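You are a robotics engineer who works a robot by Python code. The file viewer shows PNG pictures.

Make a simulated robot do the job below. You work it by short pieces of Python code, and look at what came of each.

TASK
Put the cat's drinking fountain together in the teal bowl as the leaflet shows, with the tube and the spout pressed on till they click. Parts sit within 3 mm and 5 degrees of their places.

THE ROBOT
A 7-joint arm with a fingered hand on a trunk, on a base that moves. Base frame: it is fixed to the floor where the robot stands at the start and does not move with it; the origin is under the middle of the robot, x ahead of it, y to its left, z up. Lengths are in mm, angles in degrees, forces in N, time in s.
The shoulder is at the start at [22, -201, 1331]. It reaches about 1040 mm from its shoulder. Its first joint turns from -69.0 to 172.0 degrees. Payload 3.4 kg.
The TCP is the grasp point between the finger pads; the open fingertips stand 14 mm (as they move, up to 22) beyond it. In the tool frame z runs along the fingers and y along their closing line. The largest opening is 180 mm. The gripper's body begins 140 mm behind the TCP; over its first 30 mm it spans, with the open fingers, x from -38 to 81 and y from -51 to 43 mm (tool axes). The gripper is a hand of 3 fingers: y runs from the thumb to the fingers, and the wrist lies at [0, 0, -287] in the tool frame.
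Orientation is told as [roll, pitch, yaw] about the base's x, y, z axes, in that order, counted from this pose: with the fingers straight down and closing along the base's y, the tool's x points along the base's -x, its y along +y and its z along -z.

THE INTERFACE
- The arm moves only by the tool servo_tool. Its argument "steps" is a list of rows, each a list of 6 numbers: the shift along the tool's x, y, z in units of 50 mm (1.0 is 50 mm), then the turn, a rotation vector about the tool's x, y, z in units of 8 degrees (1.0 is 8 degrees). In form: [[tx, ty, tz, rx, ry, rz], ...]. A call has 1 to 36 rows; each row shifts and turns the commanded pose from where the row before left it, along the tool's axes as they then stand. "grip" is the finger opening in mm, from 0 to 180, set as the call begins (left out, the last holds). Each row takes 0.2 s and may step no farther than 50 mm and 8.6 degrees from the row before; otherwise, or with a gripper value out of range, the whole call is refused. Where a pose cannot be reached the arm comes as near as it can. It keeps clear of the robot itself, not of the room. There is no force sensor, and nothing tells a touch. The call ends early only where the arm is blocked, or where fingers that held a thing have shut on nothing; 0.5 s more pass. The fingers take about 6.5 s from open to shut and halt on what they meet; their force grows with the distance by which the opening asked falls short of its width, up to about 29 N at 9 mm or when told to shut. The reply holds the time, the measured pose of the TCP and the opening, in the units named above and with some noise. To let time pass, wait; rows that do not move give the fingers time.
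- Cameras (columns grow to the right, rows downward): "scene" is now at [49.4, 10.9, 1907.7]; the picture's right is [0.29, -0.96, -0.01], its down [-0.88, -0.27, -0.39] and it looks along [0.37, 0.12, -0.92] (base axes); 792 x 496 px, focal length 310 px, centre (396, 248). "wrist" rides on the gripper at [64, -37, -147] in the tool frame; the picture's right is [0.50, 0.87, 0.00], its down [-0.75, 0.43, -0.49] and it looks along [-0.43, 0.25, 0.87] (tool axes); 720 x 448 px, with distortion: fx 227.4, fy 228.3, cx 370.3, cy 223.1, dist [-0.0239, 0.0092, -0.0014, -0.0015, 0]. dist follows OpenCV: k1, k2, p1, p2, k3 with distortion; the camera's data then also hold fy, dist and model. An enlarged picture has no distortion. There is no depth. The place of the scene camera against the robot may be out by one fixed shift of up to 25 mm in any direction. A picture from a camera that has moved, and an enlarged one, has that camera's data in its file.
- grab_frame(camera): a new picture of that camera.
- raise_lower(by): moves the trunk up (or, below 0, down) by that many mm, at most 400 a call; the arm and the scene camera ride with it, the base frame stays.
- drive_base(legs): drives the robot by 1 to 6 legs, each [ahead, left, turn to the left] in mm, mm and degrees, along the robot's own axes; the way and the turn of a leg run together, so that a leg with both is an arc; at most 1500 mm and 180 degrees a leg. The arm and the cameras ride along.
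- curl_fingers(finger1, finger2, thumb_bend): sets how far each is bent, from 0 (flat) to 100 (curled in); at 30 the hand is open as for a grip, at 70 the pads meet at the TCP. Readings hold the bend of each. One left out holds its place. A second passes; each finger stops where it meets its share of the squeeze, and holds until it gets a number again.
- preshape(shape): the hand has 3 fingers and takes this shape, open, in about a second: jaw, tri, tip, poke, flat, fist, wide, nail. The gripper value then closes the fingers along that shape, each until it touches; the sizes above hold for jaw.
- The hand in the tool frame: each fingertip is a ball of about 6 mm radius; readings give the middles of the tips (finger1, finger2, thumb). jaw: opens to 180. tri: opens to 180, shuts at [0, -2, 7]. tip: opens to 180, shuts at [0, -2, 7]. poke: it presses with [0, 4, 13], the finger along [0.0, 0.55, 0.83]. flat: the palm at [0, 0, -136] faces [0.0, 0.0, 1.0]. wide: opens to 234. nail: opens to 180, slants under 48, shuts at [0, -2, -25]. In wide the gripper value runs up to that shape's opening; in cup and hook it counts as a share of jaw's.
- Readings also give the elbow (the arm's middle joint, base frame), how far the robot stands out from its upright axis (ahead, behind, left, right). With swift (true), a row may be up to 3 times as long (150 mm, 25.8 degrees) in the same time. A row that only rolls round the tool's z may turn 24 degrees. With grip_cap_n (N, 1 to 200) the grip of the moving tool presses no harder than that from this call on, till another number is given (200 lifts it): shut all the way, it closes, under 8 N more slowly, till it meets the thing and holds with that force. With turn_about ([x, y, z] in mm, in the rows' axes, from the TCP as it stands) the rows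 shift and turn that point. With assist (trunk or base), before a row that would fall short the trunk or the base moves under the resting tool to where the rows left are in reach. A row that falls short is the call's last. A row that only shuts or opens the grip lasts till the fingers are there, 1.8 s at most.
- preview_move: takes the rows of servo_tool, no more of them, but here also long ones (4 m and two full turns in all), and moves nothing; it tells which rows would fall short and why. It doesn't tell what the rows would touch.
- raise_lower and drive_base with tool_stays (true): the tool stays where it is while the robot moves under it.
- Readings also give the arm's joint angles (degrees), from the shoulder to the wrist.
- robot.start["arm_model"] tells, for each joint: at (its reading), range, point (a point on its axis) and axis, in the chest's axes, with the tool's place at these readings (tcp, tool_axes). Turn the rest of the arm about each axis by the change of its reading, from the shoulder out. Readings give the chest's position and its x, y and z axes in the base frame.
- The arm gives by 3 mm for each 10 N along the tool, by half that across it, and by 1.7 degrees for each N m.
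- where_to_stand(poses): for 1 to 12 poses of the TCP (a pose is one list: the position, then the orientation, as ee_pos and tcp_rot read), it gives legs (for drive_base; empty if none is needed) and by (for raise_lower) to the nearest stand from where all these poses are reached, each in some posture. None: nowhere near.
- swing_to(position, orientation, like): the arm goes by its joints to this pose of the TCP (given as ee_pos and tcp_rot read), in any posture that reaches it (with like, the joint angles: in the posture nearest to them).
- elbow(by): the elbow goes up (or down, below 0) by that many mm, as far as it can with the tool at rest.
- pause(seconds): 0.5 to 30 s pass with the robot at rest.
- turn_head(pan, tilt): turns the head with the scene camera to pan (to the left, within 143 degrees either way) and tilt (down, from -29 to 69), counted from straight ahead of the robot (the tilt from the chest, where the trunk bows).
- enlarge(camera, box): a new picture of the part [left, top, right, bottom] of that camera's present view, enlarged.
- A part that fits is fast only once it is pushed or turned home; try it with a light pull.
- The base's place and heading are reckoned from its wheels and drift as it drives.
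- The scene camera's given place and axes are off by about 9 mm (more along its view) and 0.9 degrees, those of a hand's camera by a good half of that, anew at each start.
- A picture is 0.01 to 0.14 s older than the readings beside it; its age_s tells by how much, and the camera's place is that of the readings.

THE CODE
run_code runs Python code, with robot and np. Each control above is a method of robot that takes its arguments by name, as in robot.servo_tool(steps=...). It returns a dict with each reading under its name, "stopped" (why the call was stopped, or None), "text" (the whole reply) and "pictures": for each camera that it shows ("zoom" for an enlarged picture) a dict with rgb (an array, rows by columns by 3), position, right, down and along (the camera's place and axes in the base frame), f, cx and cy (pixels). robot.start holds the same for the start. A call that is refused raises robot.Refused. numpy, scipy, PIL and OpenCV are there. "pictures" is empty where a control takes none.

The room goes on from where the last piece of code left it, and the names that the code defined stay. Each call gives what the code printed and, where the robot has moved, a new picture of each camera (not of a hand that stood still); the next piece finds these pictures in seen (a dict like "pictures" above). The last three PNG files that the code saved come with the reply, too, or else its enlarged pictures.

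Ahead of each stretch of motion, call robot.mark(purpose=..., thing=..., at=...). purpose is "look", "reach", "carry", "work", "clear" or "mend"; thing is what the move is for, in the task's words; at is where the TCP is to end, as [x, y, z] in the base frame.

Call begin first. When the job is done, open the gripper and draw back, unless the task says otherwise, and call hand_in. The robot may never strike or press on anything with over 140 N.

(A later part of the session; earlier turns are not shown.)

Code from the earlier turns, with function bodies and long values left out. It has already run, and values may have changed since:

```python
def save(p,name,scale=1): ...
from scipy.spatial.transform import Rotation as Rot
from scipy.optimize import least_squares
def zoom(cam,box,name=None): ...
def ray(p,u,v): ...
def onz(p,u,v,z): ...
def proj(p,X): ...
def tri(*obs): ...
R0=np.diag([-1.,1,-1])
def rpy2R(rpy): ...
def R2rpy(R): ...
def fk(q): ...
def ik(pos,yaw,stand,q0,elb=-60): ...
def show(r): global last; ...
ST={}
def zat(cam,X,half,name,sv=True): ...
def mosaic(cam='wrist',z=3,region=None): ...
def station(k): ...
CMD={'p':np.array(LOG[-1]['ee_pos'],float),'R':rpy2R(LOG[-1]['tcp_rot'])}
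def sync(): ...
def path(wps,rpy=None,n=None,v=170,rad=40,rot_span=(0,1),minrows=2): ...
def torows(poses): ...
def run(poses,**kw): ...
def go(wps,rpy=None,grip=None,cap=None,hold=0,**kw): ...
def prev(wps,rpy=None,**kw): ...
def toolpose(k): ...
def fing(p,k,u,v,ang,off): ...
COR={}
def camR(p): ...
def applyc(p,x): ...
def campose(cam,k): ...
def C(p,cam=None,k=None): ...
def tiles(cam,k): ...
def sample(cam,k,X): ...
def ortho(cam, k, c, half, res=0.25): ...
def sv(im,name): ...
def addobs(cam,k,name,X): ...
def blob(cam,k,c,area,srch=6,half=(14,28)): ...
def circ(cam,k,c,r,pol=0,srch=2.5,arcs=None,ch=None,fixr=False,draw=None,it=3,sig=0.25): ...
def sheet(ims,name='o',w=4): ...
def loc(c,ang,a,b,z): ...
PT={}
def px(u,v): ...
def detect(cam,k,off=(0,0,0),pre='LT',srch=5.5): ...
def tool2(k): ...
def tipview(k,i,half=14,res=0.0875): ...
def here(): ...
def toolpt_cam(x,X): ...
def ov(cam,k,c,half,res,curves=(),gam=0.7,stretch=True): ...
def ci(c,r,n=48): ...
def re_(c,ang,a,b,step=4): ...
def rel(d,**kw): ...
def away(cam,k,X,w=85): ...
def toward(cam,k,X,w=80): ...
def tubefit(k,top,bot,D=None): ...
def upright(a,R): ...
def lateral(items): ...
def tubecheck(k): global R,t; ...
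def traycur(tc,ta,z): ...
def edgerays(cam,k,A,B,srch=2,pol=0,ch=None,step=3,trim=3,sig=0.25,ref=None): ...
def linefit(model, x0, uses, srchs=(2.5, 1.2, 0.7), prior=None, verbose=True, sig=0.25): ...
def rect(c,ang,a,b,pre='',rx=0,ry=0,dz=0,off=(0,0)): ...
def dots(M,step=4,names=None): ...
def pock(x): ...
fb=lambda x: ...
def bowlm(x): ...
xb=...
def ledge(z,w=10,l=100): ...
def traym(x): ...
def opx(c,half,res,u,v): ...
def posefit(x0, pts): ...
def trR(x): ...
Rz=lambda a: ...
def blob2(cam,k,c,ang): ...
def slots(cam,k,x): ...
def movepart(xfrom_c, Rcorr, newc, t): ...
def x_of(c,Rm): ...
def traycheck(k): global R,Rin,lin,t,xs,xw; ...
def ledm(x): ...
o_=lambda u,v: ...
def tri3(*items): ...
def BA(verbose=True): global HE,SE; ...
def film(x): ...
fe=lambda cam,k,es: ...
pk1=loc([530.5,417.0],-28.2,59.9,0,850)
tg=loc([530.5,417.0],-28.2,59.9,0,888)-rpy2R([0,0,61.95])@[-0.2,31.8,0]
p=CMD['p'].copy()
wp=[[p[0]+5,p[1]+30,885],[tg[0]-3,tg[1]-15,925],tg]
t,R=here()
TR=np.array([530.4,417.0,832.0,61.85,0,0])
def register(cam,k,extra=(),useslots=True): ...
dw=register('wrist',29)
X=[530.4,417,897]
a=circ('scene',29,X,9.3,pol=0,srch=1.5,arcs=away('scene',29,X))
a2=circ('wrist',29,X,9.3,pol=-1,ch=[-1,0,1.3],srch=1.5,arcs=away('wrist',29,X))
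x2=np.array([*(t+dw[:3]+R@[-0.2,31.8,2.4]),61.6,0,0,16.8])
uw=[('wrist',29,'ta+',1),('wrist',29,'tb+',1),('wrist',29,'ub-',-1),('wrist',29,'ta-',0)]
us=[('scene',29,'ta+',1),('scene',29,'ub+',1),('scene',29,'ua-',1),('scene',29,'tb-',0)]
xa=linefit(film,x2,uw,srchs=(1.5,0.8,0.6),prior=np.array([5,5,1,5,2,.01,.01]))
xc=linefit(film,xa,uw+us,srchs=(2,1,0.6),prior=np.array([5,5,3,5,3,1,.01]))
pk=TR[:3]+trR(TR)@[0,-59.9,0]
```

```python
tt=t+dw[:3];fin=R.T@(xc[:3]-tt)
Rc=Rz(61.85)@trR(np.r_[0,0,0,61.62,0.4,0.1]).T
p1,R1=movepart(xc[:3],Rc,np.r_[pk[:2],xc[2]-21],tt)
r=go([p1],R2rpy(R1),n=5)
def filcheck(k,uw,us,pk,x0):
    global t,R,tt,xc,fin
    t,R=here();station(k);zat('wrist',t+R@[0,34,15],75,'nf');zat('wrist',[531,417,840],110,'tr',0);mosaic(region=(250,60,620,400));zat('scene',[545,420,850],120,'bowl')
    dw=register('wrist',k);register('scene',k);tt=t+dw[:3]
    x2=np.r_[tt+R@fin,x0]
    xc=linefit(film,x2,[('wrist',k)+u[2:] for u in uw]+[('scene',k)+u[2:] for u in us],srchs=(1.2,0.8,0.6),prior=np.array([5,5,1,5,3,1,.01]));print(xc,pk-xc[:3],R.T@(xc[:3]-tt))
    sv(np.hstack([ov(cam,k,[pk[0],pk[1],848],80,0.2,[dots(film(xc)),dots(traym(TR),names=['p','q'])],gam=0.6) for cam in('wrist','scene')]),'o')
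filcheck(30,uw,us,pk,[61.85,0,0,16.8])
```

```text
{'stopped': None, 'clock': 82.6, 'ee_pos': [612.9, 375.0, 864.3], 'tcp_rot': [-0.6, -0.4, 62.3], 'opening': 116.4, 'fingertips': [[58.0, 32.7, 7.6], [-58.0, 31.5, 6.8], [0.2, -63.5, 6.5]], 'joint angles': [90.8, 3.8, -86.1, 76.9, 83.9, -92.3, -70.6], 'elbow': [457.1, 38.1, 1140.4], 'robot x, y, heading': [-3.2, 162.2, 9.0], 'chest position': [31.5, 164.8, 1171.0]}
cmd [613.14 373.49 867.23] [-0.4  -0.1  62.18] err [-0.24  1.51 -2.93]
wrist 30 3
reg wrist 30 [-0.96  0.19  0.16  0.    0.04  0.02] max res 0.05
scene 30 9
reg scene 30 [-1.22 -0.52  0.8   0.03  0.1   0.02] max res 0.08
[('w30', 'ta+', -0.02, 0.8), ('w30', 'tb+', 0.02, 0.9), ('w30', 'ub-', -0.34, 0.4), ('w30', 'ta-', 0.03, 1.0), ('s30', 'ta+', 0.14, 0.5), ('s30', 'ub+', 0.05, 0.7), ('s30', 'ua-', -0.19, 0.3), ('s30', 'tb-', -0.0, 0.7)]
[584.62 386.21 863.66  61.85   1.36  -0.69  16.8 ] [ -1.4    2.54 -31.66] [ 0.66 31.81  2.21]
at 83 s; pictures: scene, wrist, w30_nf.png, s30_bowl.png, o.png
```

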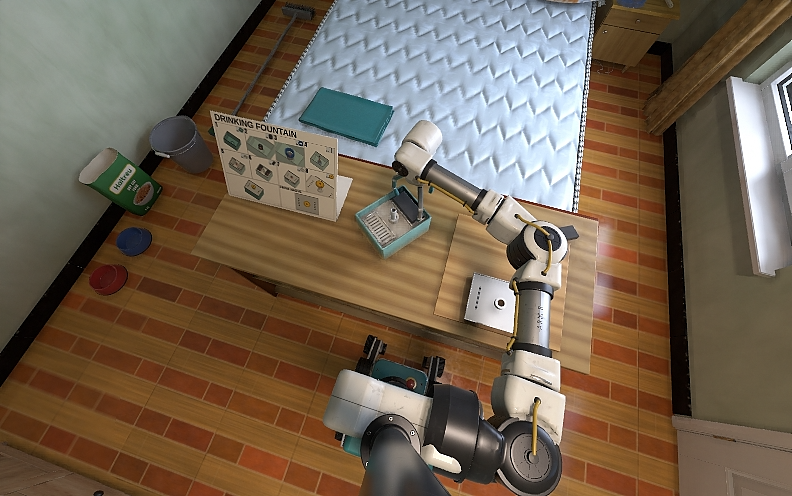

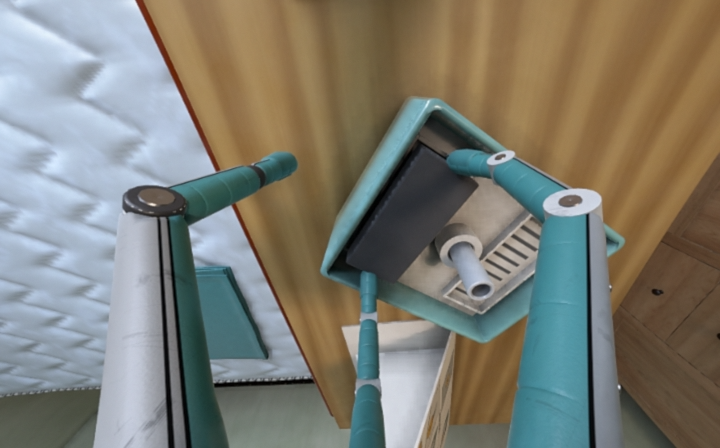

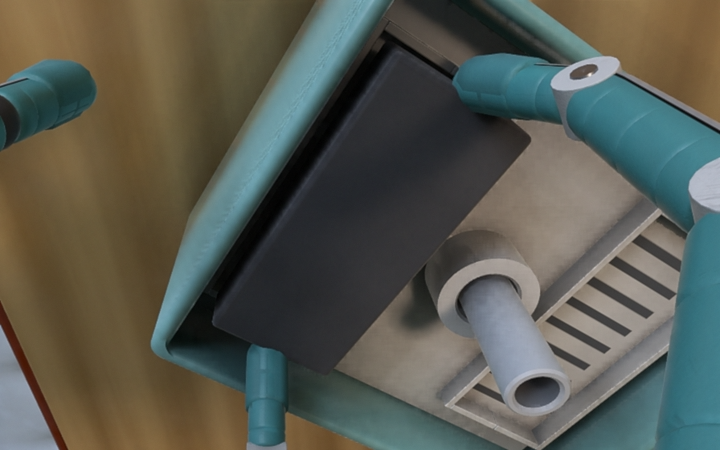

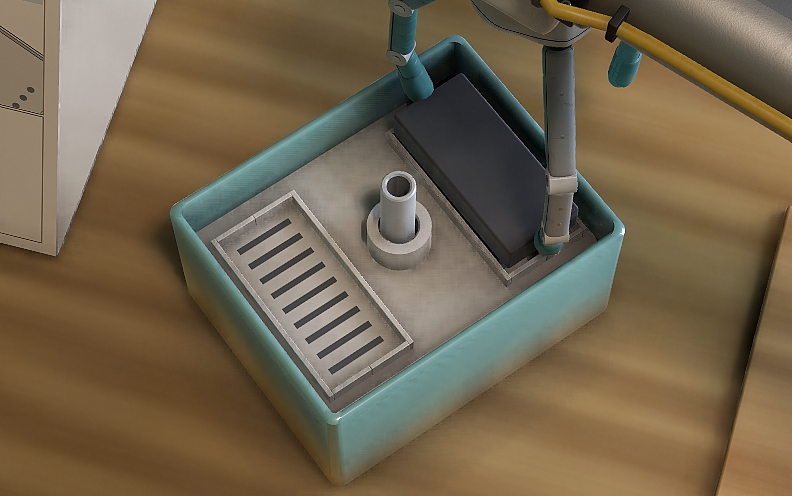

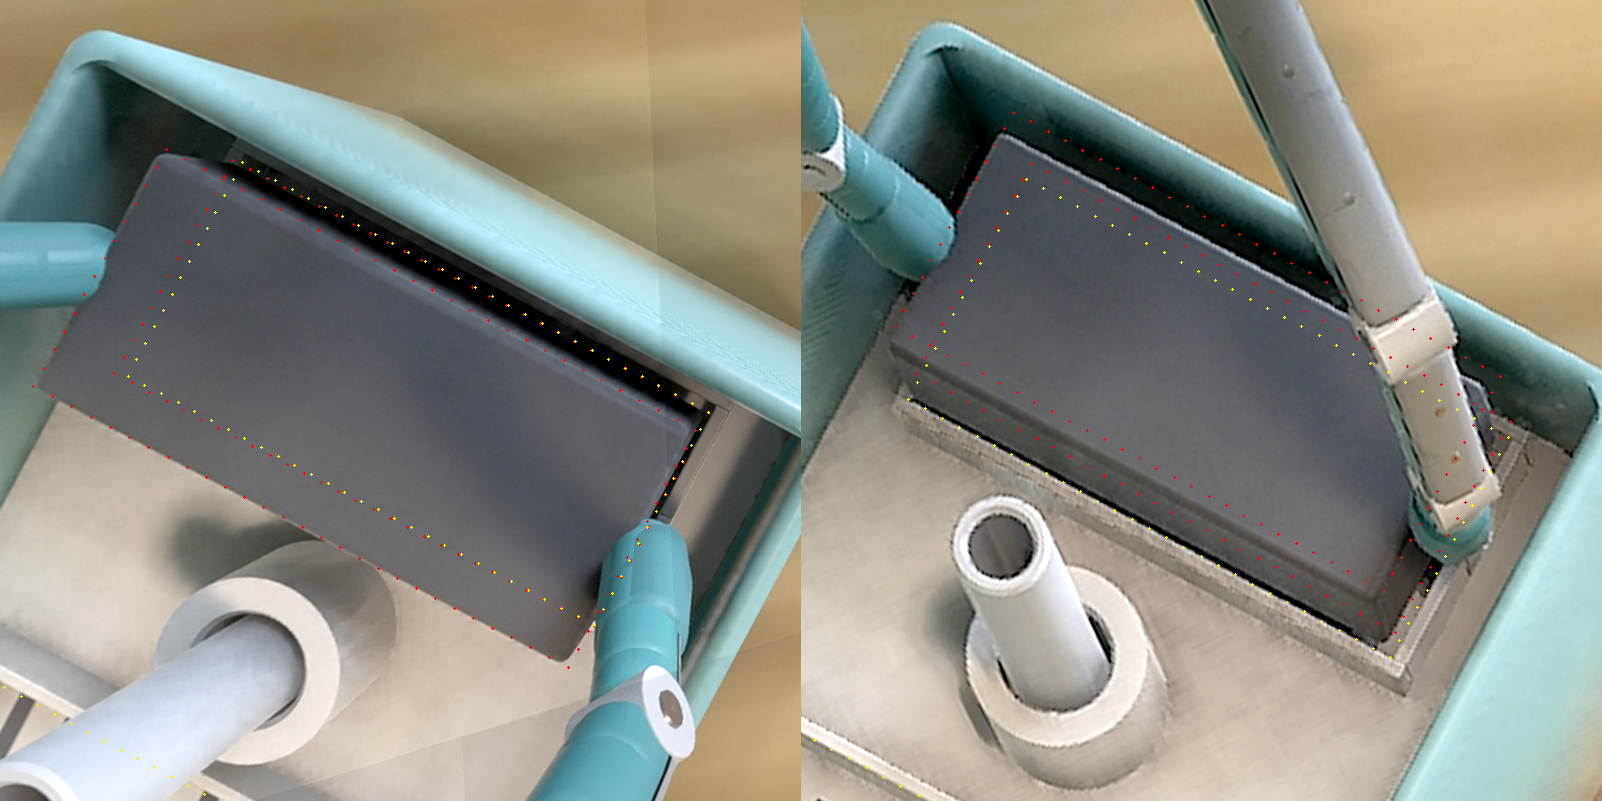

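```python
print(t)
x2=np.array([583.2,388.7,860.5,61.85,0,0,16.8])
us30=[('scene',30,'ta+',0),('scene',30,'ub+',-1),('scene',30,'tb-',-1)]
xa=linefit(film,x2,us30,srchs=(2,1,0.6),prior=np.array([5,5,.01,5,.01,.01,.01]));print(xa)
COR.pop(('wrist',30))
h=circ('wrist',30,[532,415.8,852],18,pol=0,srch=2,arcs=[(-160,100)]);print(h)
h29=circ('wrist',29,[530.4,417,852],18,pol=0,srch=1,arcs=[(-180,-70),(30,100)]);print(h29)
tb=circ('wrist',30,[532.5,414.7,896.5],8.7,pol=0,srch=2,arcs=away('wrist',30,X));print(tb)
TR0=TR.copy();TR=TR0+np.r_[h[0][:2]-TR0[:2]+[0.8,-0.5],0,0,0,0];sl=slots('wrist',30,TR);TR=TR0
dw=register('wrist',30,[(p[2],TR[:3]+trR(TR)@p[3]) for p in sl]+[(h[0],[530.4,417,852]),(tb[0],[530.5,417,896.3])],useslots=False)
tt=t+dw[:3];print(tt+R@fin)
xc=linefit(film,np.r_[tt+R@fin,61.85,0,0,16.8],[('wrist',30,'ta+',0),('wrist',30,'tb+',1),('wrist',30,'ub-',-1)]+us30,srchs=(1.0,0.7),prior=np.array([5,5,1,5,3,1,.01]));print(xc,pk-xc[:3],R.T@(xc[:3]-tt))
sv(np.hstack([ov(cam,30,[pk[0],pk[1],848],80,0.2,[dots(film(xc)),dots(traym(TR),names=['p','q'])],gam=0.6) for cam in('wrist','scene')]),'o')
```

```text
[614.03 371.83 866.04]
[('s30', 'ta+', -0.0, 0.9), ('s30', 'ub+', 0.23, 0.9), ('s30', 'tb-', -0.02, 0.9)]
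[583.08 389.3  860.5   62.22  -0.    -0.    16.8 ]
(array([532.4 , 416.28, 852.  ]), 18.2, 0.95)
(array([530.6 , 416.69, 852.  ]), 17.99, 0.87)
(array([532.56, 414.22, 896.5 ]), 8.12, 0.54)
wrist 30 5
reg wrist 30 [-1.46  2.45  1.8  -0.51 -0.19  0.21] max res 0.61
[583.84 389.7  864.34]
[('w30', 'ta+', 0.14, 0.8), ('w30', 'tb+', -0.01, 0.7), ('w30', 'ub-', 0.64, 0.0), ('s30', 'ta+', -0.22, 0.6), ('s30', 'ub+', -0.0, 0.5), ('s30', 'tb-', 0.01, 0.8)]
[584.03 390.23 863.99  61.71  -0.53   1.85  16.8 ] [ -0.82  -1.48 -31.99] [-0.86 32.71  3.53]
at 83 s; pictures: o.png
```

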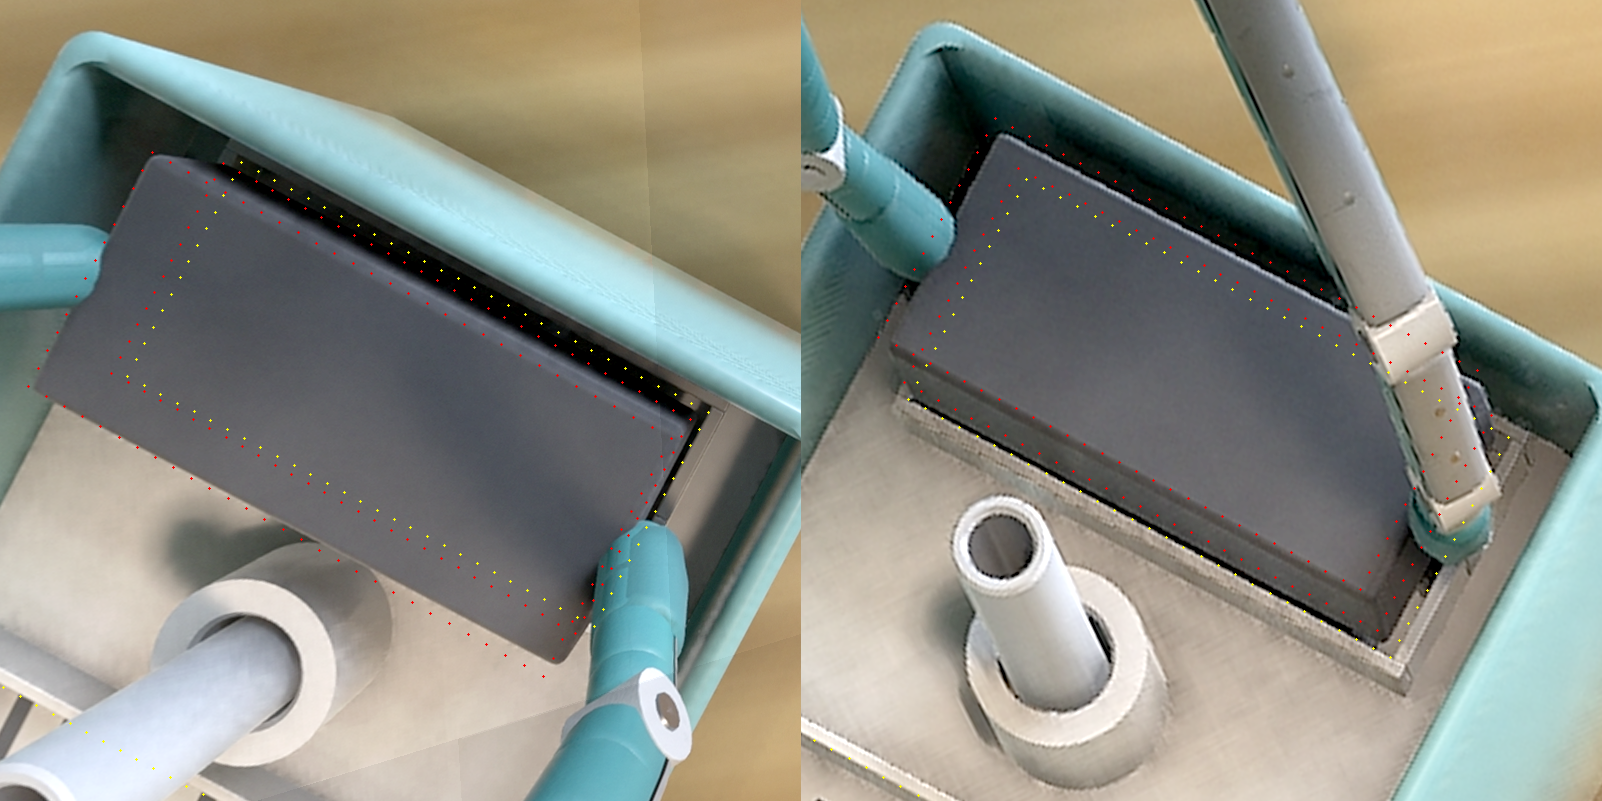

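```python
dw=register('wrist',30,[(p[2],TR[:3]+trR(TR)@p[3]) for p in sl]+[(h[0],[530.5,416.85,852])]*2,useslots=False)
print(circ('wrist',30,[530.5,416.85,852],18,pol=0,srch=1,arcs=[(-160,100)]))
tb=circ('wrist',30,[530.5,417,897],8.7,pol=0,srch=1,arcs=away('wrist',30,X));print(tb)
tt=t+dw[:3];print(tt+R@fin)
xc=linefit(film,np.r_[tt+R@fin,62.1,0,0,16.8],[('wrist',30,'ta+',0),('wrist',30,'tb+',1),('wrist',30,'ub-',-1)]+us30,srchs=(1.0,0.7),prior=np.array([5,5,1,5,1,.3,.01]));print(xc,pk-xc[:3],R.T@(xc[:3]-tt))
sv(np.hstack([ov(cam,30,[pk[0],pk[1],848],80,0.2,[dots(film(xc)),dots(traym(TR),names=['p','q'])],gam=0.6) for cam in('wrist','scene')]),'o')
```

```text
reg wrist 30 [-2.61  1.58 -1.13 -0.02 -0.08  0.04] max res 0.06
(array([530.57, 416.8 , 852.  ]), 18.06, 0.95)
(array([530.66, 416.93, 897.  ]), 8.6, 1.0)
[582.69 388.84 861.4 ]
[('w30', 'ta+', -0.13, 0.5), ('w30', 'tb+', -0.0, 0.9), ('w30', 'ub-', 0.53, 0.0), ('s30', 'ta+', 0.18, 0.5), ('s30', 'ub+', 0.2, 1.0), ('s30', 'tb-', -0.03, 0.9)]
[582.58 389.42 861.13  62.26  -1.54  -0.16  16.8 ] [  0.63  -0.68 -29.13] [-0.78 33.01  3.45]
at 83 s; pictures: o.png
```

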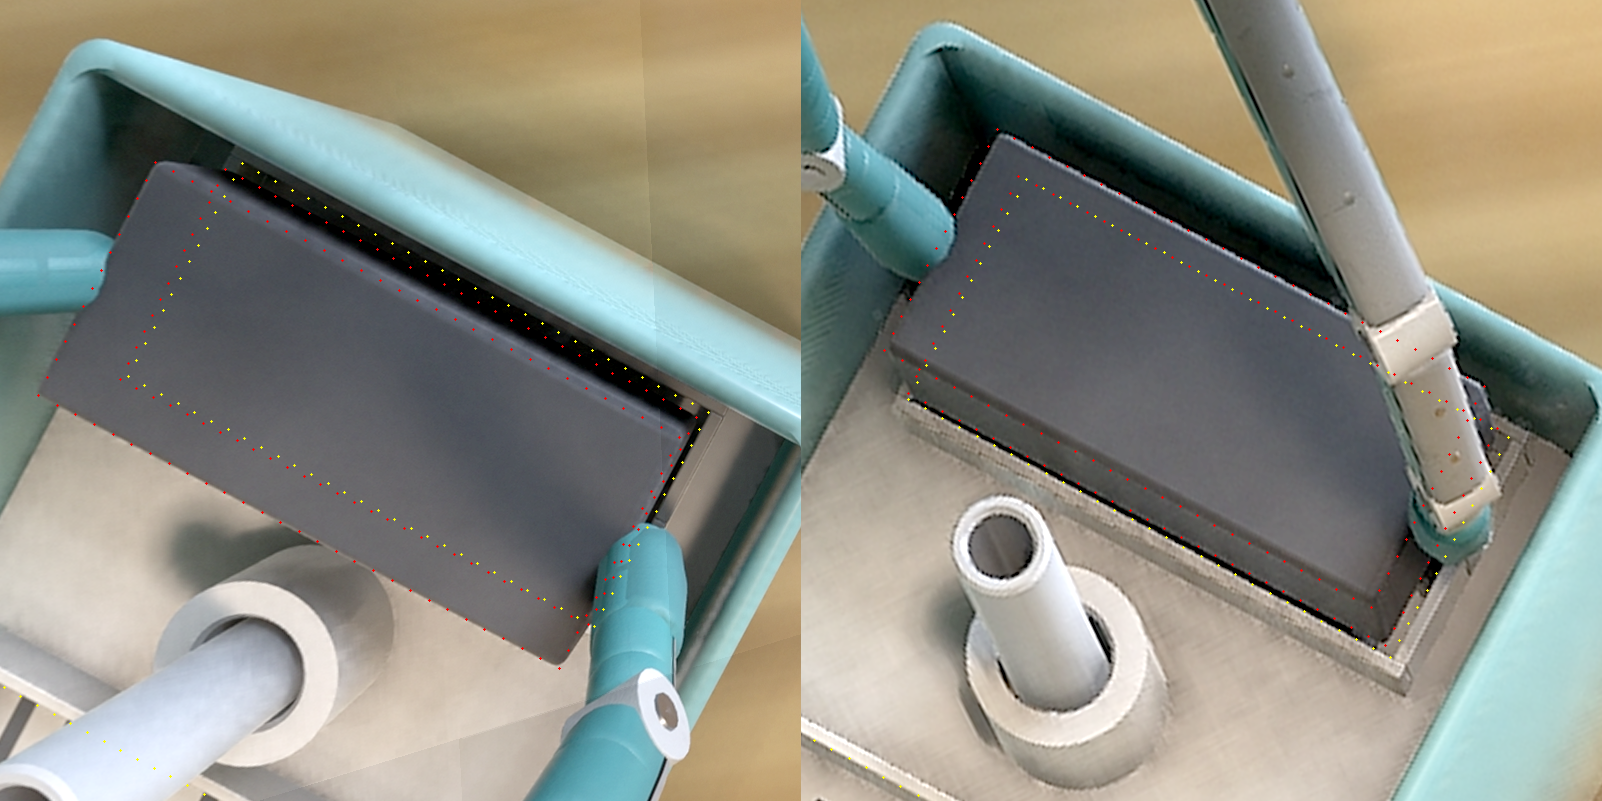

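```python
c0=np.array([582.7,389.05,861.3])
p1,R1=movepart(c0,Rz(-0.3),np.r_[pk[:2],860.3],tt)
r=go([p1,p1+[0,0,-8.8]],R2rpy(R1),n=5,rad=0.3,rot_span=(0,0.15))
t,R=here();print(t,R2rpy(R));station(31);zat('wrist',t+R@[0,34,15],75,'nf');zat('scene',[545,420,850],120,'bowl');register('scene',31)
x3=np.r_[pk[:2],851.5,61.85,0,0,16.8]
sv(ov('scene',31,[pk[0],pk[1],848],80,0.2,[dots(film(x3),names=['t'])],gam=0.6),'o')
```

```text
{'stopped': None, 'clock': 84.0, 'ee_pos': [614.2, 372.7, 856.2], 'tcp_rot': [-0.7, -0.1, 61.8], 'opening': 116.4, 'fingertips': [[58.0, 32.7, 7.6], [-58.3, 33.8, 6.9], [0.2, -63.5, 6.5]], 'joint angles': [90.1, 3.6, -86.6, 76.4, 83.1, -92.0, -70.3], 'elbow': [455.7, 39.8, 1137.9], 'robot x, y, heading': [-3.2, 162.2, 9.0], 'chest position': [31.6, 164.8, 1171.0]}
cmd [613.58 373.03 857.43] [-0.4  -0.1  61.88] err [ 0.62 -0.33 -1.23]
[614.24 373.16 855.71] [-0.94 -0.04 61.89]
scene 31 9
reg scene 31 [-1.13 -0.43  0.67  0.03  0.1   0.03] max res 0.07
at 84 s; pictures: scene, wrist, w31_nf.png, s31_bowl.png, o.png
```

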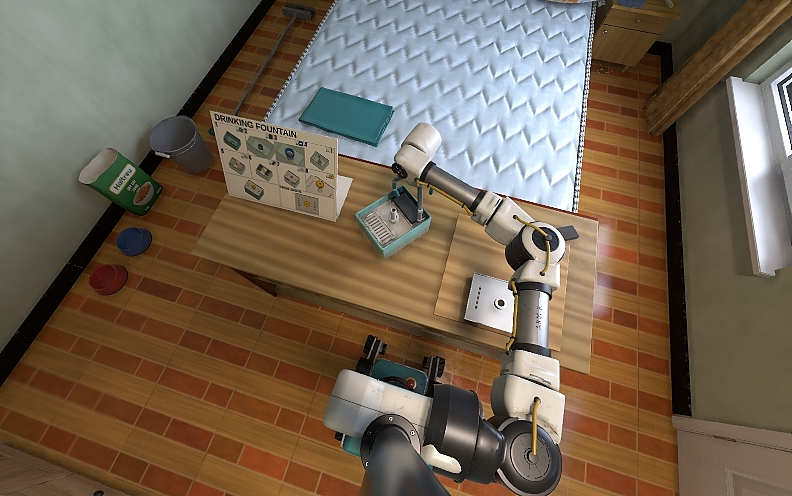

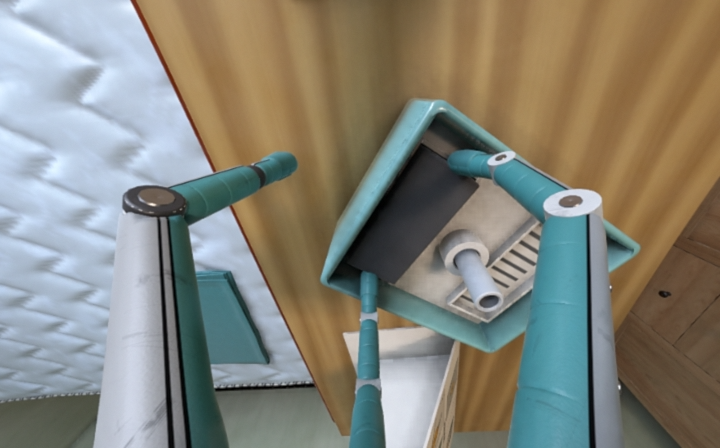

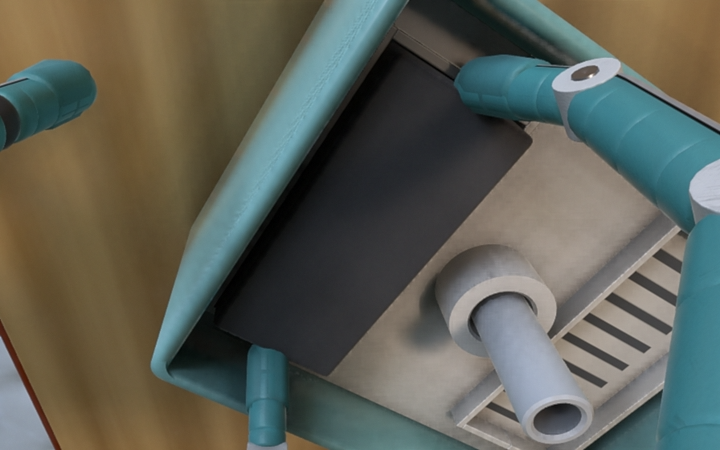

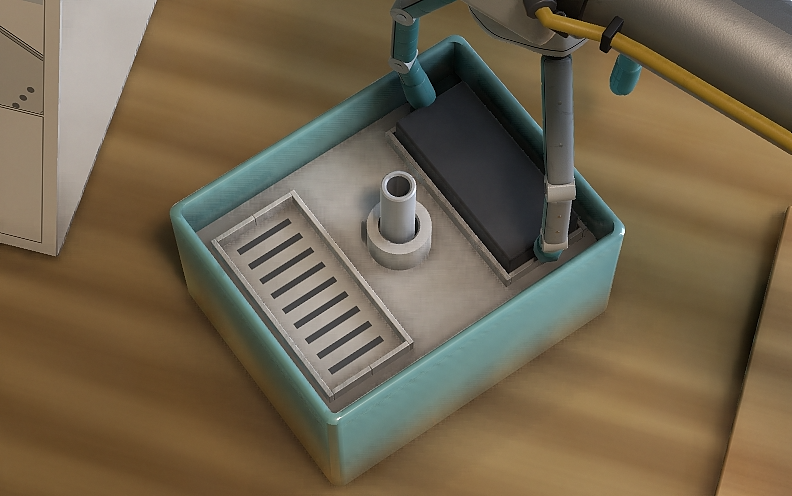

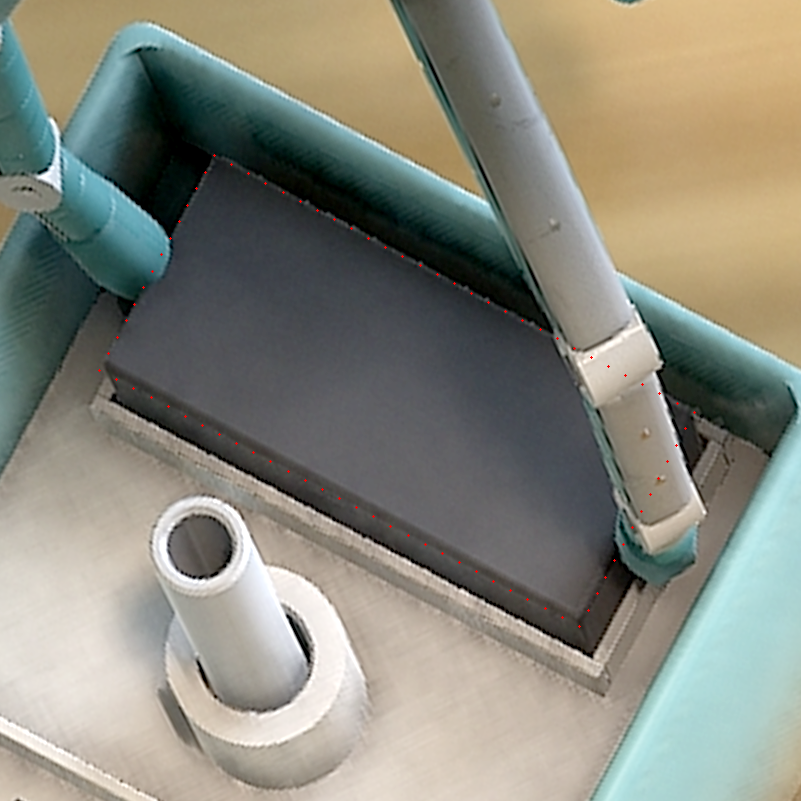

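```python
robot.mark(purpose='clear',thing='first filter',at=[613,373,900])
r=robot.servo_tool(steps=[[0]*6],grip=131);show(r)
station(32);zat('scene',[545,420,850],120,'bowl');register('scene',32)
x3=np.r_[pk[:2],849.2,61.85,0,0,16.8]
sv(ov('scene',32,[pk[0],pk[1],848],80,0.2,[dots(film(x3),names=['t'])],gam=0.6),'o')
o_=lambda u,v:opx([755,-122,783],75,0.3,u%501,v%501)
pts=[('wrist',1,o_(*uv),np.array(l)) for uv,l in [((846,558),[54.2,24.25,0]),((947,660),[54.2,-24.25,0]),((565,763),[-54.2,24.25,0]),((666,866),[-54.2,-24.25,0])]]+[('wrist',2,o_(*uv),np.array(l)) for uv,l in [((1347,566),[54.2,24.25,0]),((1064,752),[-54.2,24.25,0]),((1161,850),[-54.2,-24.25,0])]]
xf=np.r_[posefit([755,-122,783,-54,0,0],pts),16.8];print(xf)
xf=linefit(film,xf,fe('wrist',1,['ta+','tb+'])+fe('wrist',2,['tb+'])+fe('wrist',26,['ta+','tb+'])+fe('scene',26,['ta+','tb+','ua-','ub-'])+fe('scene',2,['ta+','tb+','ua-','ub-'])+fe('wrist',21,['tb+','ua-']),prior=np.array([5,5,5,5,5,5,.01]));print(xf)
sheet([ov(cam,k,xf[:3],75,0.3,[dots(film(xf),names=['t'])]) for cam,k in [('scene',26),('wrist',26),('wrist',21)]],'o2')
```

```text
{'stopped': None, 'clock': 85.2, 'ee_pos': [614.2, 372.6, 856.0], 'tcp_rot': [-0.7, -0.1, 61.8], 'opening': 128.3, 'fingertips': [[57.7, 36.2, 8.2], [-58.8, 37.3, 8.0], [-1.0, -70.1, 7.3]], 'joint angles': [90.1, 3.6, -86.6, 76.4, 83.1, -92.0, -70.3], 'elbow': [455.7, 39.8, 1137.9], 'robot x, y, heading': [-3.2, 162.2, 9.0], 'chest position': [31.6, 164.8, 1171.0]}
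scene 32 9
reg scene 32 [-0.29 -1.08  0.99 -0.1  -0.04  0.16] max res 0.11
res 0.51
[ 765.04 -124.06  785.65  -50.51   -7.61    4.33   16.8 ]
[('w1', 'ta+', 0.05, 1.0), ('w1', 'tb+', -0.35, 0.1), ('w2', 'tb+', -0.45, 0.0), ('w26', 'ta+', -0.1, 1.0), ('w26', 'tb+', 0.1, 1.0), ('s26', 'ta+', 0.1, 1.0), ('s26', 'tb+', 0.0, 1.0), ('s26', 'ua-', -0.02, 1.0), ('s26', 'ub-', 0.12, 1.0), ('s2', 'ta+', 0.0, 1.0), ('s2', 'tb+', -0.1, 1.0), ('s2', 'ua-', -0.1, 0.9), ('s2', 'ub-', 0.0, 1.0), ('w21', 'tb+', 0.0, 1.0), ('w21', 'ua-', 0.3, 0.4)]
[ 763.72 -123.71  787.18  -51.07   -6.76    3.87   16.79]
at 85 s; pictures: scene, wrist, s32_bowl.png, o.png, o2.png
```

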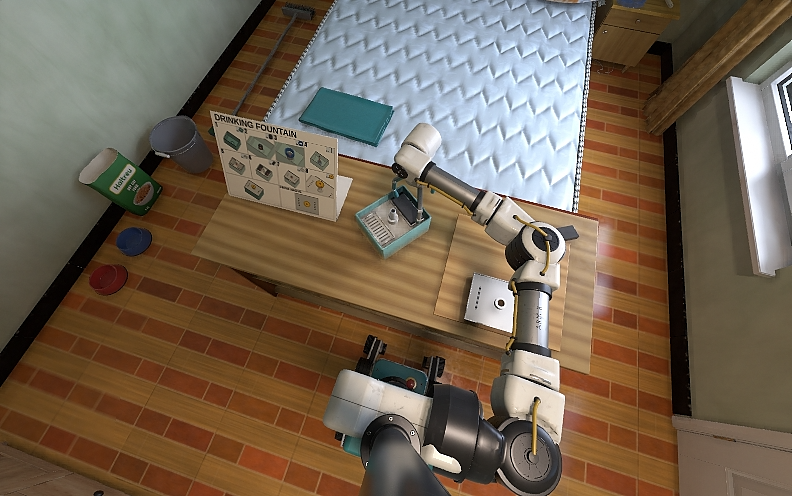

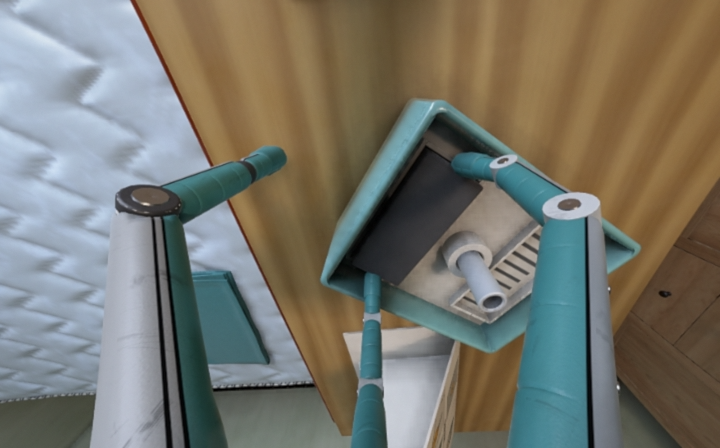

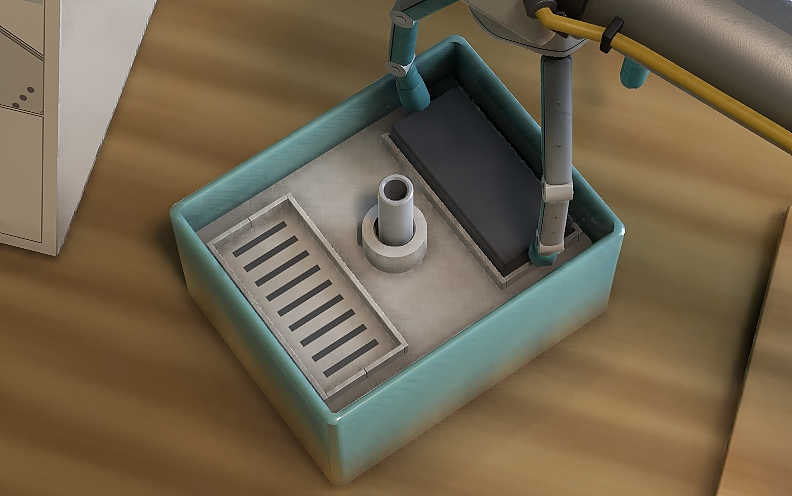

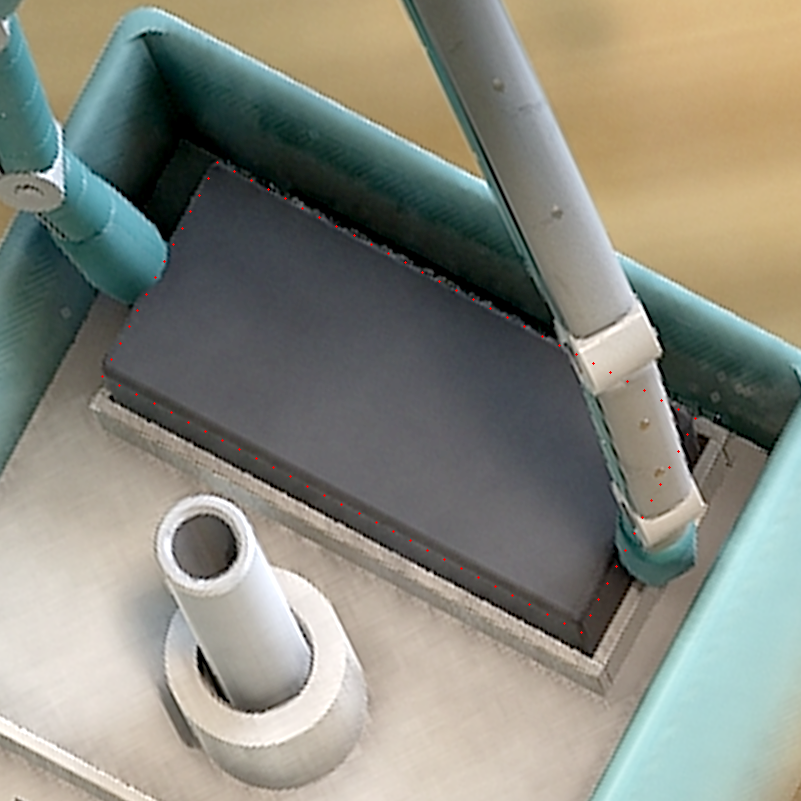

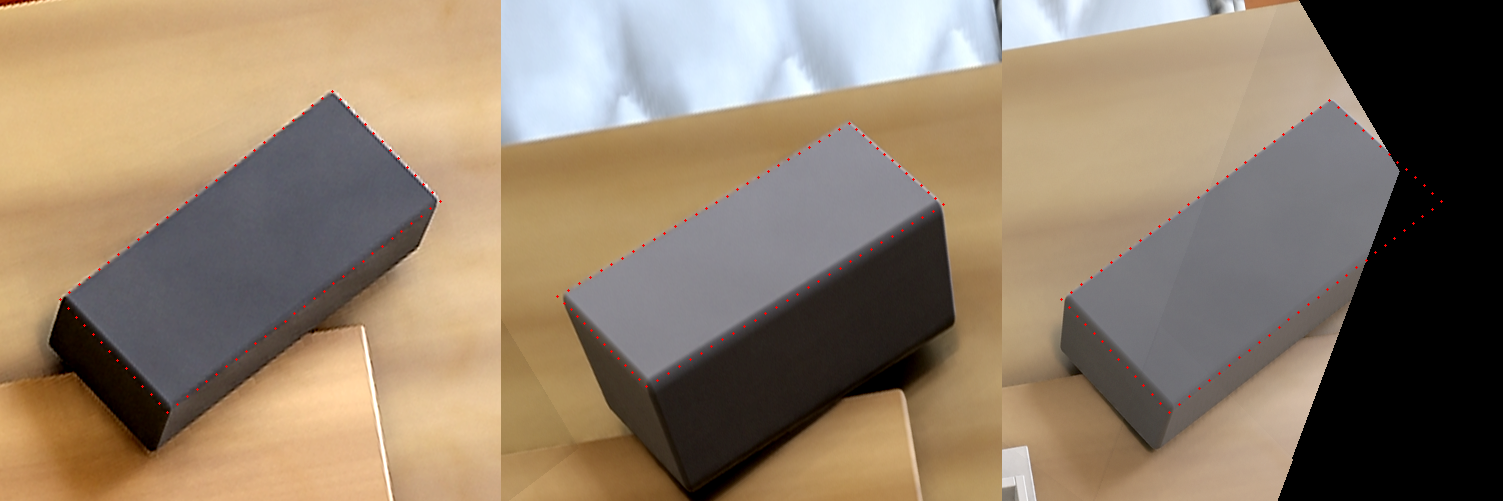

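```python
t,R=here();print(t,R2rpy(R))
mosaic(region=(250,60,660,400))
zat('wrist',t+R@[60,37,0],22,'f1');zat('wrist',t+R@[-60,37,0],22,'f2')
zat('scene',t+R@[60,37,0],22,'f1',0);zat('scene',t+R@[-60,37,0],22,'f2',0)
o31,R31=campose('scene',31);print(ST[31]['scene']['position'],ST[32]['scene']['position'])
COR[('scene',32)]=COR[('scene',31)]
for k in (31,32):
    print(linefit(bowlm,xb-[1,1,0,0,0,0,0],[('scene',k,'o'+e,1,[1,-0.5,-0.5]) for e in ['a+','b+']],srchs=(3,1.2,0.7),prior=np.array([5,5,2,.01,.01,.01,.01])))
x_=TR+[-2.5,1.4,0,0,0,0];sl=slots('scene',32,x_);print(np.mean([p[2]-(TR[:3]+trR(TR)@p[3]) for p in sl],0))
sv(np.hstack([ov('scene',32,t+R@[s*62,37,0],30,0.1,gam=0.7) for s in(1,-1)]),'o')
```

```text
[614.27 373.07 855.62] [-0.93 -0.04 61.87]
[ 124.2  200.9 1748.2] [ 124.1  200.9 1748.2]
[('s31', 'oa+', 0.0, 0.9), ('s31', 'ob+', -0.01, 0.9)]
[529.31 419.35 -28.21 861.42 198.97 152.88   4.5 ]
[('s32', 'oa+', -0.0, 1.0), ('s32', 'ob+', 0.0, 0.9)]
[529.34 419.38 -28.21 861.42 198.97 152.88   4.5 ]
scene 32 9
[-2.63  1.6   0.  ]
at 85 s; pictures: w32_f1.png, w32_f2.png, o.png
```

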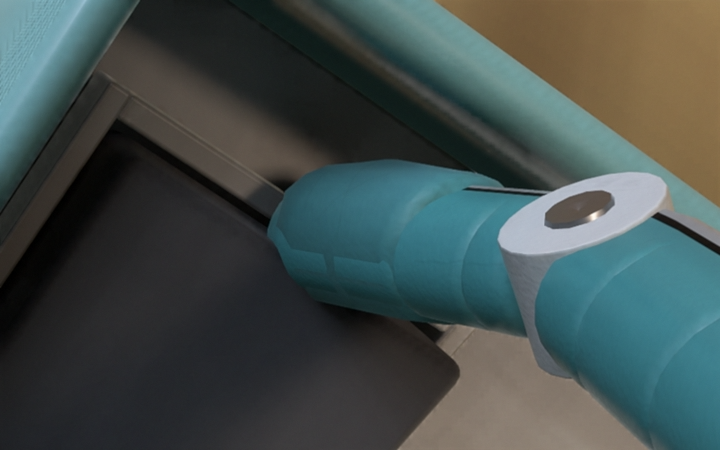

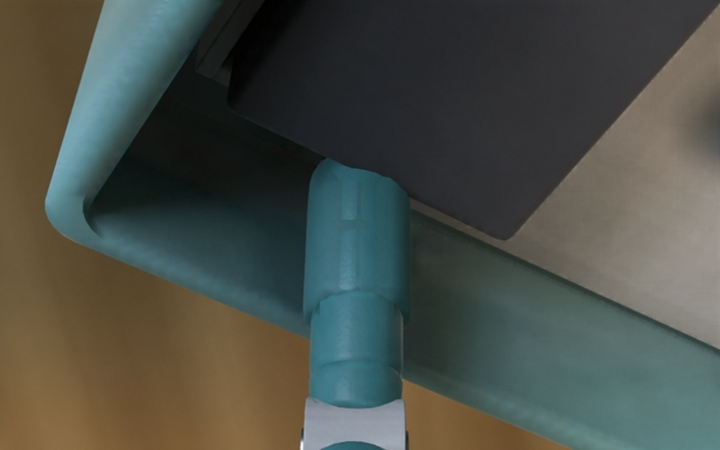

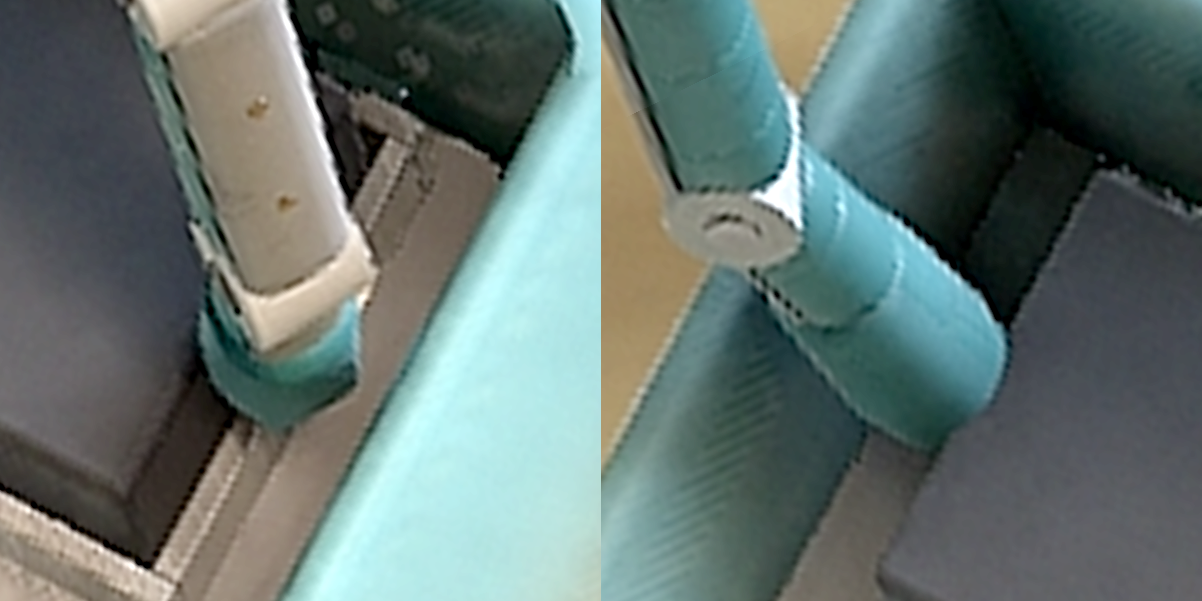

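```python
Rf=trR(xf)@R0;g2=xf[:3]-Rf@[-0.3,34.6,2.4];tg=g2-Rf@[0,0,30];print(g2,tg,R2rpy(Rf))
p=CMD['p'].copy();wp=[[p[0],p[1],945],tg-Rf@[0,0,70],tg]
prev(wp,R2rpy(Rf),rad=[35,35],rot_span=(0.2,0.92))
robot.mark(purpose='reach',thing='second filter',at=[float(v) for v in g2])
r=go(wp,R2rpy(Rf),rad=[35,35],rot_span=(0.2,0.95),n=28)
t,R=here();print(t,R2rpy(R))
station(33);mosaic();zat('wrist',xf[:3],70,'ff');zat('scene',[545,425,850],120,'bowl');zat('scene',xf[:3],70,'ff',0);zat('wrist',PT['spout'],30,'spout',0);mosaic('scene',5,(330,170,600,345));detect('wrist',33);detect('scene',33)
sheet([ov(cam,k,xf[:3],75,0.25,[dots(film(xf))]) for cam,k in [('scene',33),('wrist',33)]],'o2')
```

```text
[ 737.29 -145.23  793.64] [ 741.3  -144.58  823.36] [ -6.76   3.87 -51.07]
every row is in reach
fingertips at the last pose, as now bent (base frame): [[732.0, -76.0, 814.0], [805.0, -166.0, 807.0], [685.0, -189.0, 824.0]]
{'stopped': None, 'clock': 91.3, 'ee_pos': [741.1, -144.4, 823.7], 'tcp_rot': [-6.7, 3.7, -51.1], 'opening': 130.3, 'fingertips': [[62.3, 35.4, 6.8], [-62.1, 35.5, 8.3], [-1.0, -70.1, 7.3]], 'joint angles': [88.6, 42.6, -85.6, 62.0, 87.8, -94.5, -10.8], 'elbow': [414.1, -213.7, 1135.1], 'robot x, y, heading': [-3.2, 162.2, 9.0], 'chest position': [33.3, 161.2, 1169.6]}
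cmd [ 741.3  -144.58  823.36] [ -6.76   3.87 -51.07] err [-0.2   0.18  0.34]
[ 739.8  -143.53  823.23] [ -6.77   3.85 -51.08]
wrist 33 []
scene 33 ['L00', 'L01', 'L02', 'L03', 'L04', 'L10', 'L11', 'L12', 'L13', 'L14']
at 91 s; pictures: scene, wrist, w33_ff.png, s33_bowl.png, o2.png
```

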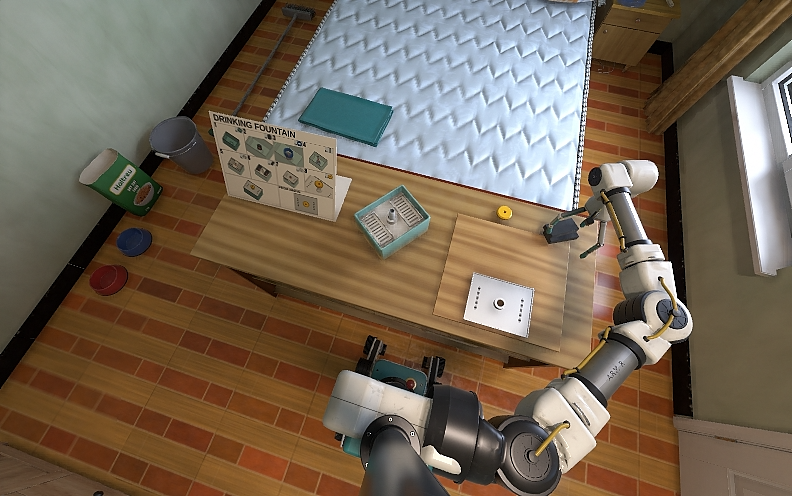

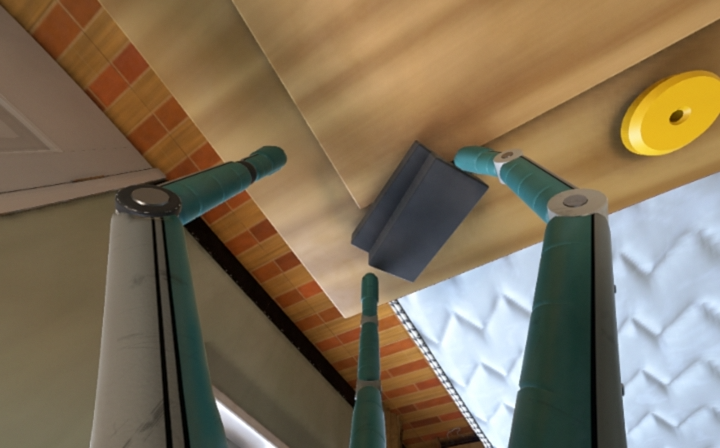

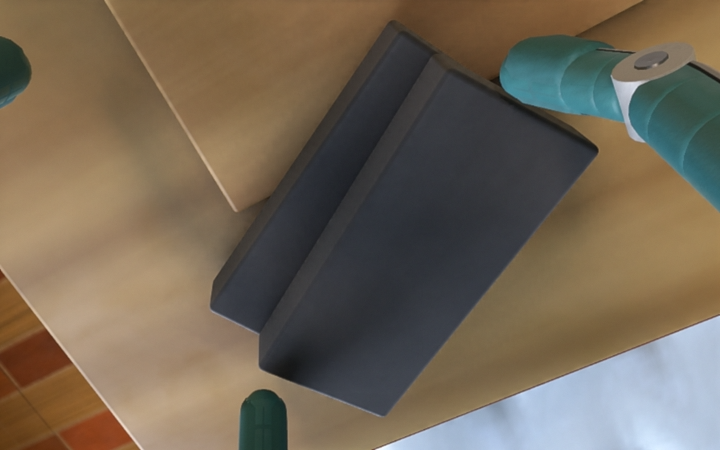

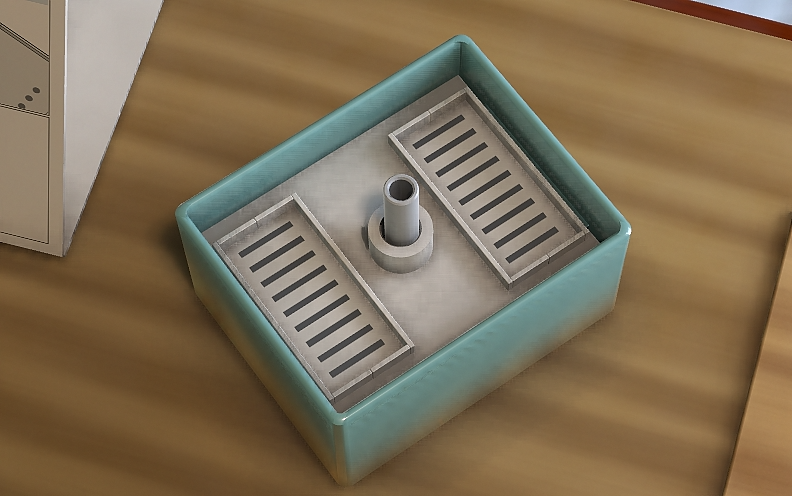

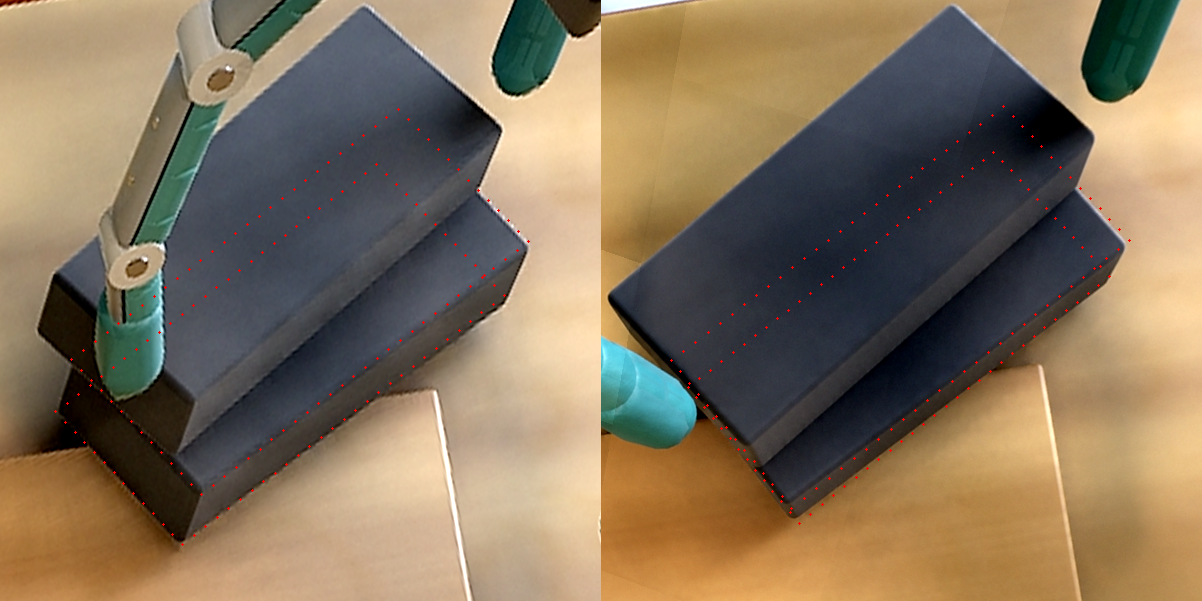

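```python
c=circ('wrist',33,PT['spout']+[-1,1,0],23.0,pol=0,srch=1.8);print(c)
if c[2]>0.8:addobs('wrist',33,'spout',c[0])
o_=lambda u,v:opx(xf[:3],75,0.25,u%601,v)
pts=[('wrist',33,o_(*uv),np.array(l)) for uv,l in [((952,3),[54.2,24.25,0]),((1096,134),[54.2,-24.25,0]),((607,297),[-54.2,24.25,0]),((750,448),[-54.2,-24.25,0])]]+[('scene',33,o_(*uv),np.array(l)) for uv,l in [((368,4),[54.2,24.25,0]),((503,128),[54.2,-24.25,0]),((51,274),[-54.2,24.25,0]),((194,402),[-54.2,-24.25,0])]]
xu=np.r_[posefit([775,-110,803,-51,-7,4],pts),16.8];print(xu)
uw=fe('wrist',33,['ta+','tb+'])+[('wrist',33,'ub-',0)];us=fe('scene',33,['ta+','tb+'])+[('scene',33,'ub-',0),('scene',33,'ua-',0)]
xu=linefit(film,xu,uw+us,prior=np.array([5,5,5,5,5,5,.01]));print(xu,R.T@(xu[:3]-t))
xu2=linefit(film,np.r_[xu[:4],xf[4:]],uw+[('wrist',33,'ua-',1)],prior=np.array([5,5,3,5,.3,.3,.01]),srchs=(1.5,0.8));print(xu2,R.T@(xu2[:3]-t))
print(trR(xf).T@(xu[:3]-xf[:3]))
sheet([ov(cam,k,xu[:3],75,0.25,[dots(film(x))]) for cam,k,x in [('scene',33,xu),('wrist',33,xu2)]],'o2')
xtray=posefit(TR,slots('scene',33,TR));print('tray',xtray)
```

```text
(array([758.1 ,  82.81, 785.1 ]), 23.07, 0.87)
res 1.22
[ 776.44 -112.65  804.36  -47.22   -6.75    4.87   16.8 ]
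[('w33', 'ta+', 0.03, 1.0), ('w33', 'tb+', 0.01, 1.0), ('w33', 'ub-', 0.44, 0.0), ('s33', 'ta+', -0.03, 1.0), ('s33', 'tb+', -0.21, 0.8), ('s33', 'ub-', 0.04, 1.0), ('s33', 'ua-', -0.02, 0.7)]
[ 773.86 -111.43  807.56  -47.47   -6.76    4.57   16.8 ] [ 2.51 48.22 10.26]
[('w33', 'tb+', -0.0, 1.0), ('w33', 'ub-', -0.01, 1.0), ('w33', 'ua-', -0.01, 0.7)]
[ 775.24 -110.22  803.99  -47.6    -6.77    4.19   16.79] [ 2.35 50.46 13.58]
[-4.55 13.13 21.82]
scene 33 18
res 0.05
tray [530.5  418.15 831.91  61.52  -0.09   0.22]
at 91 s; pictures: o2.png
```

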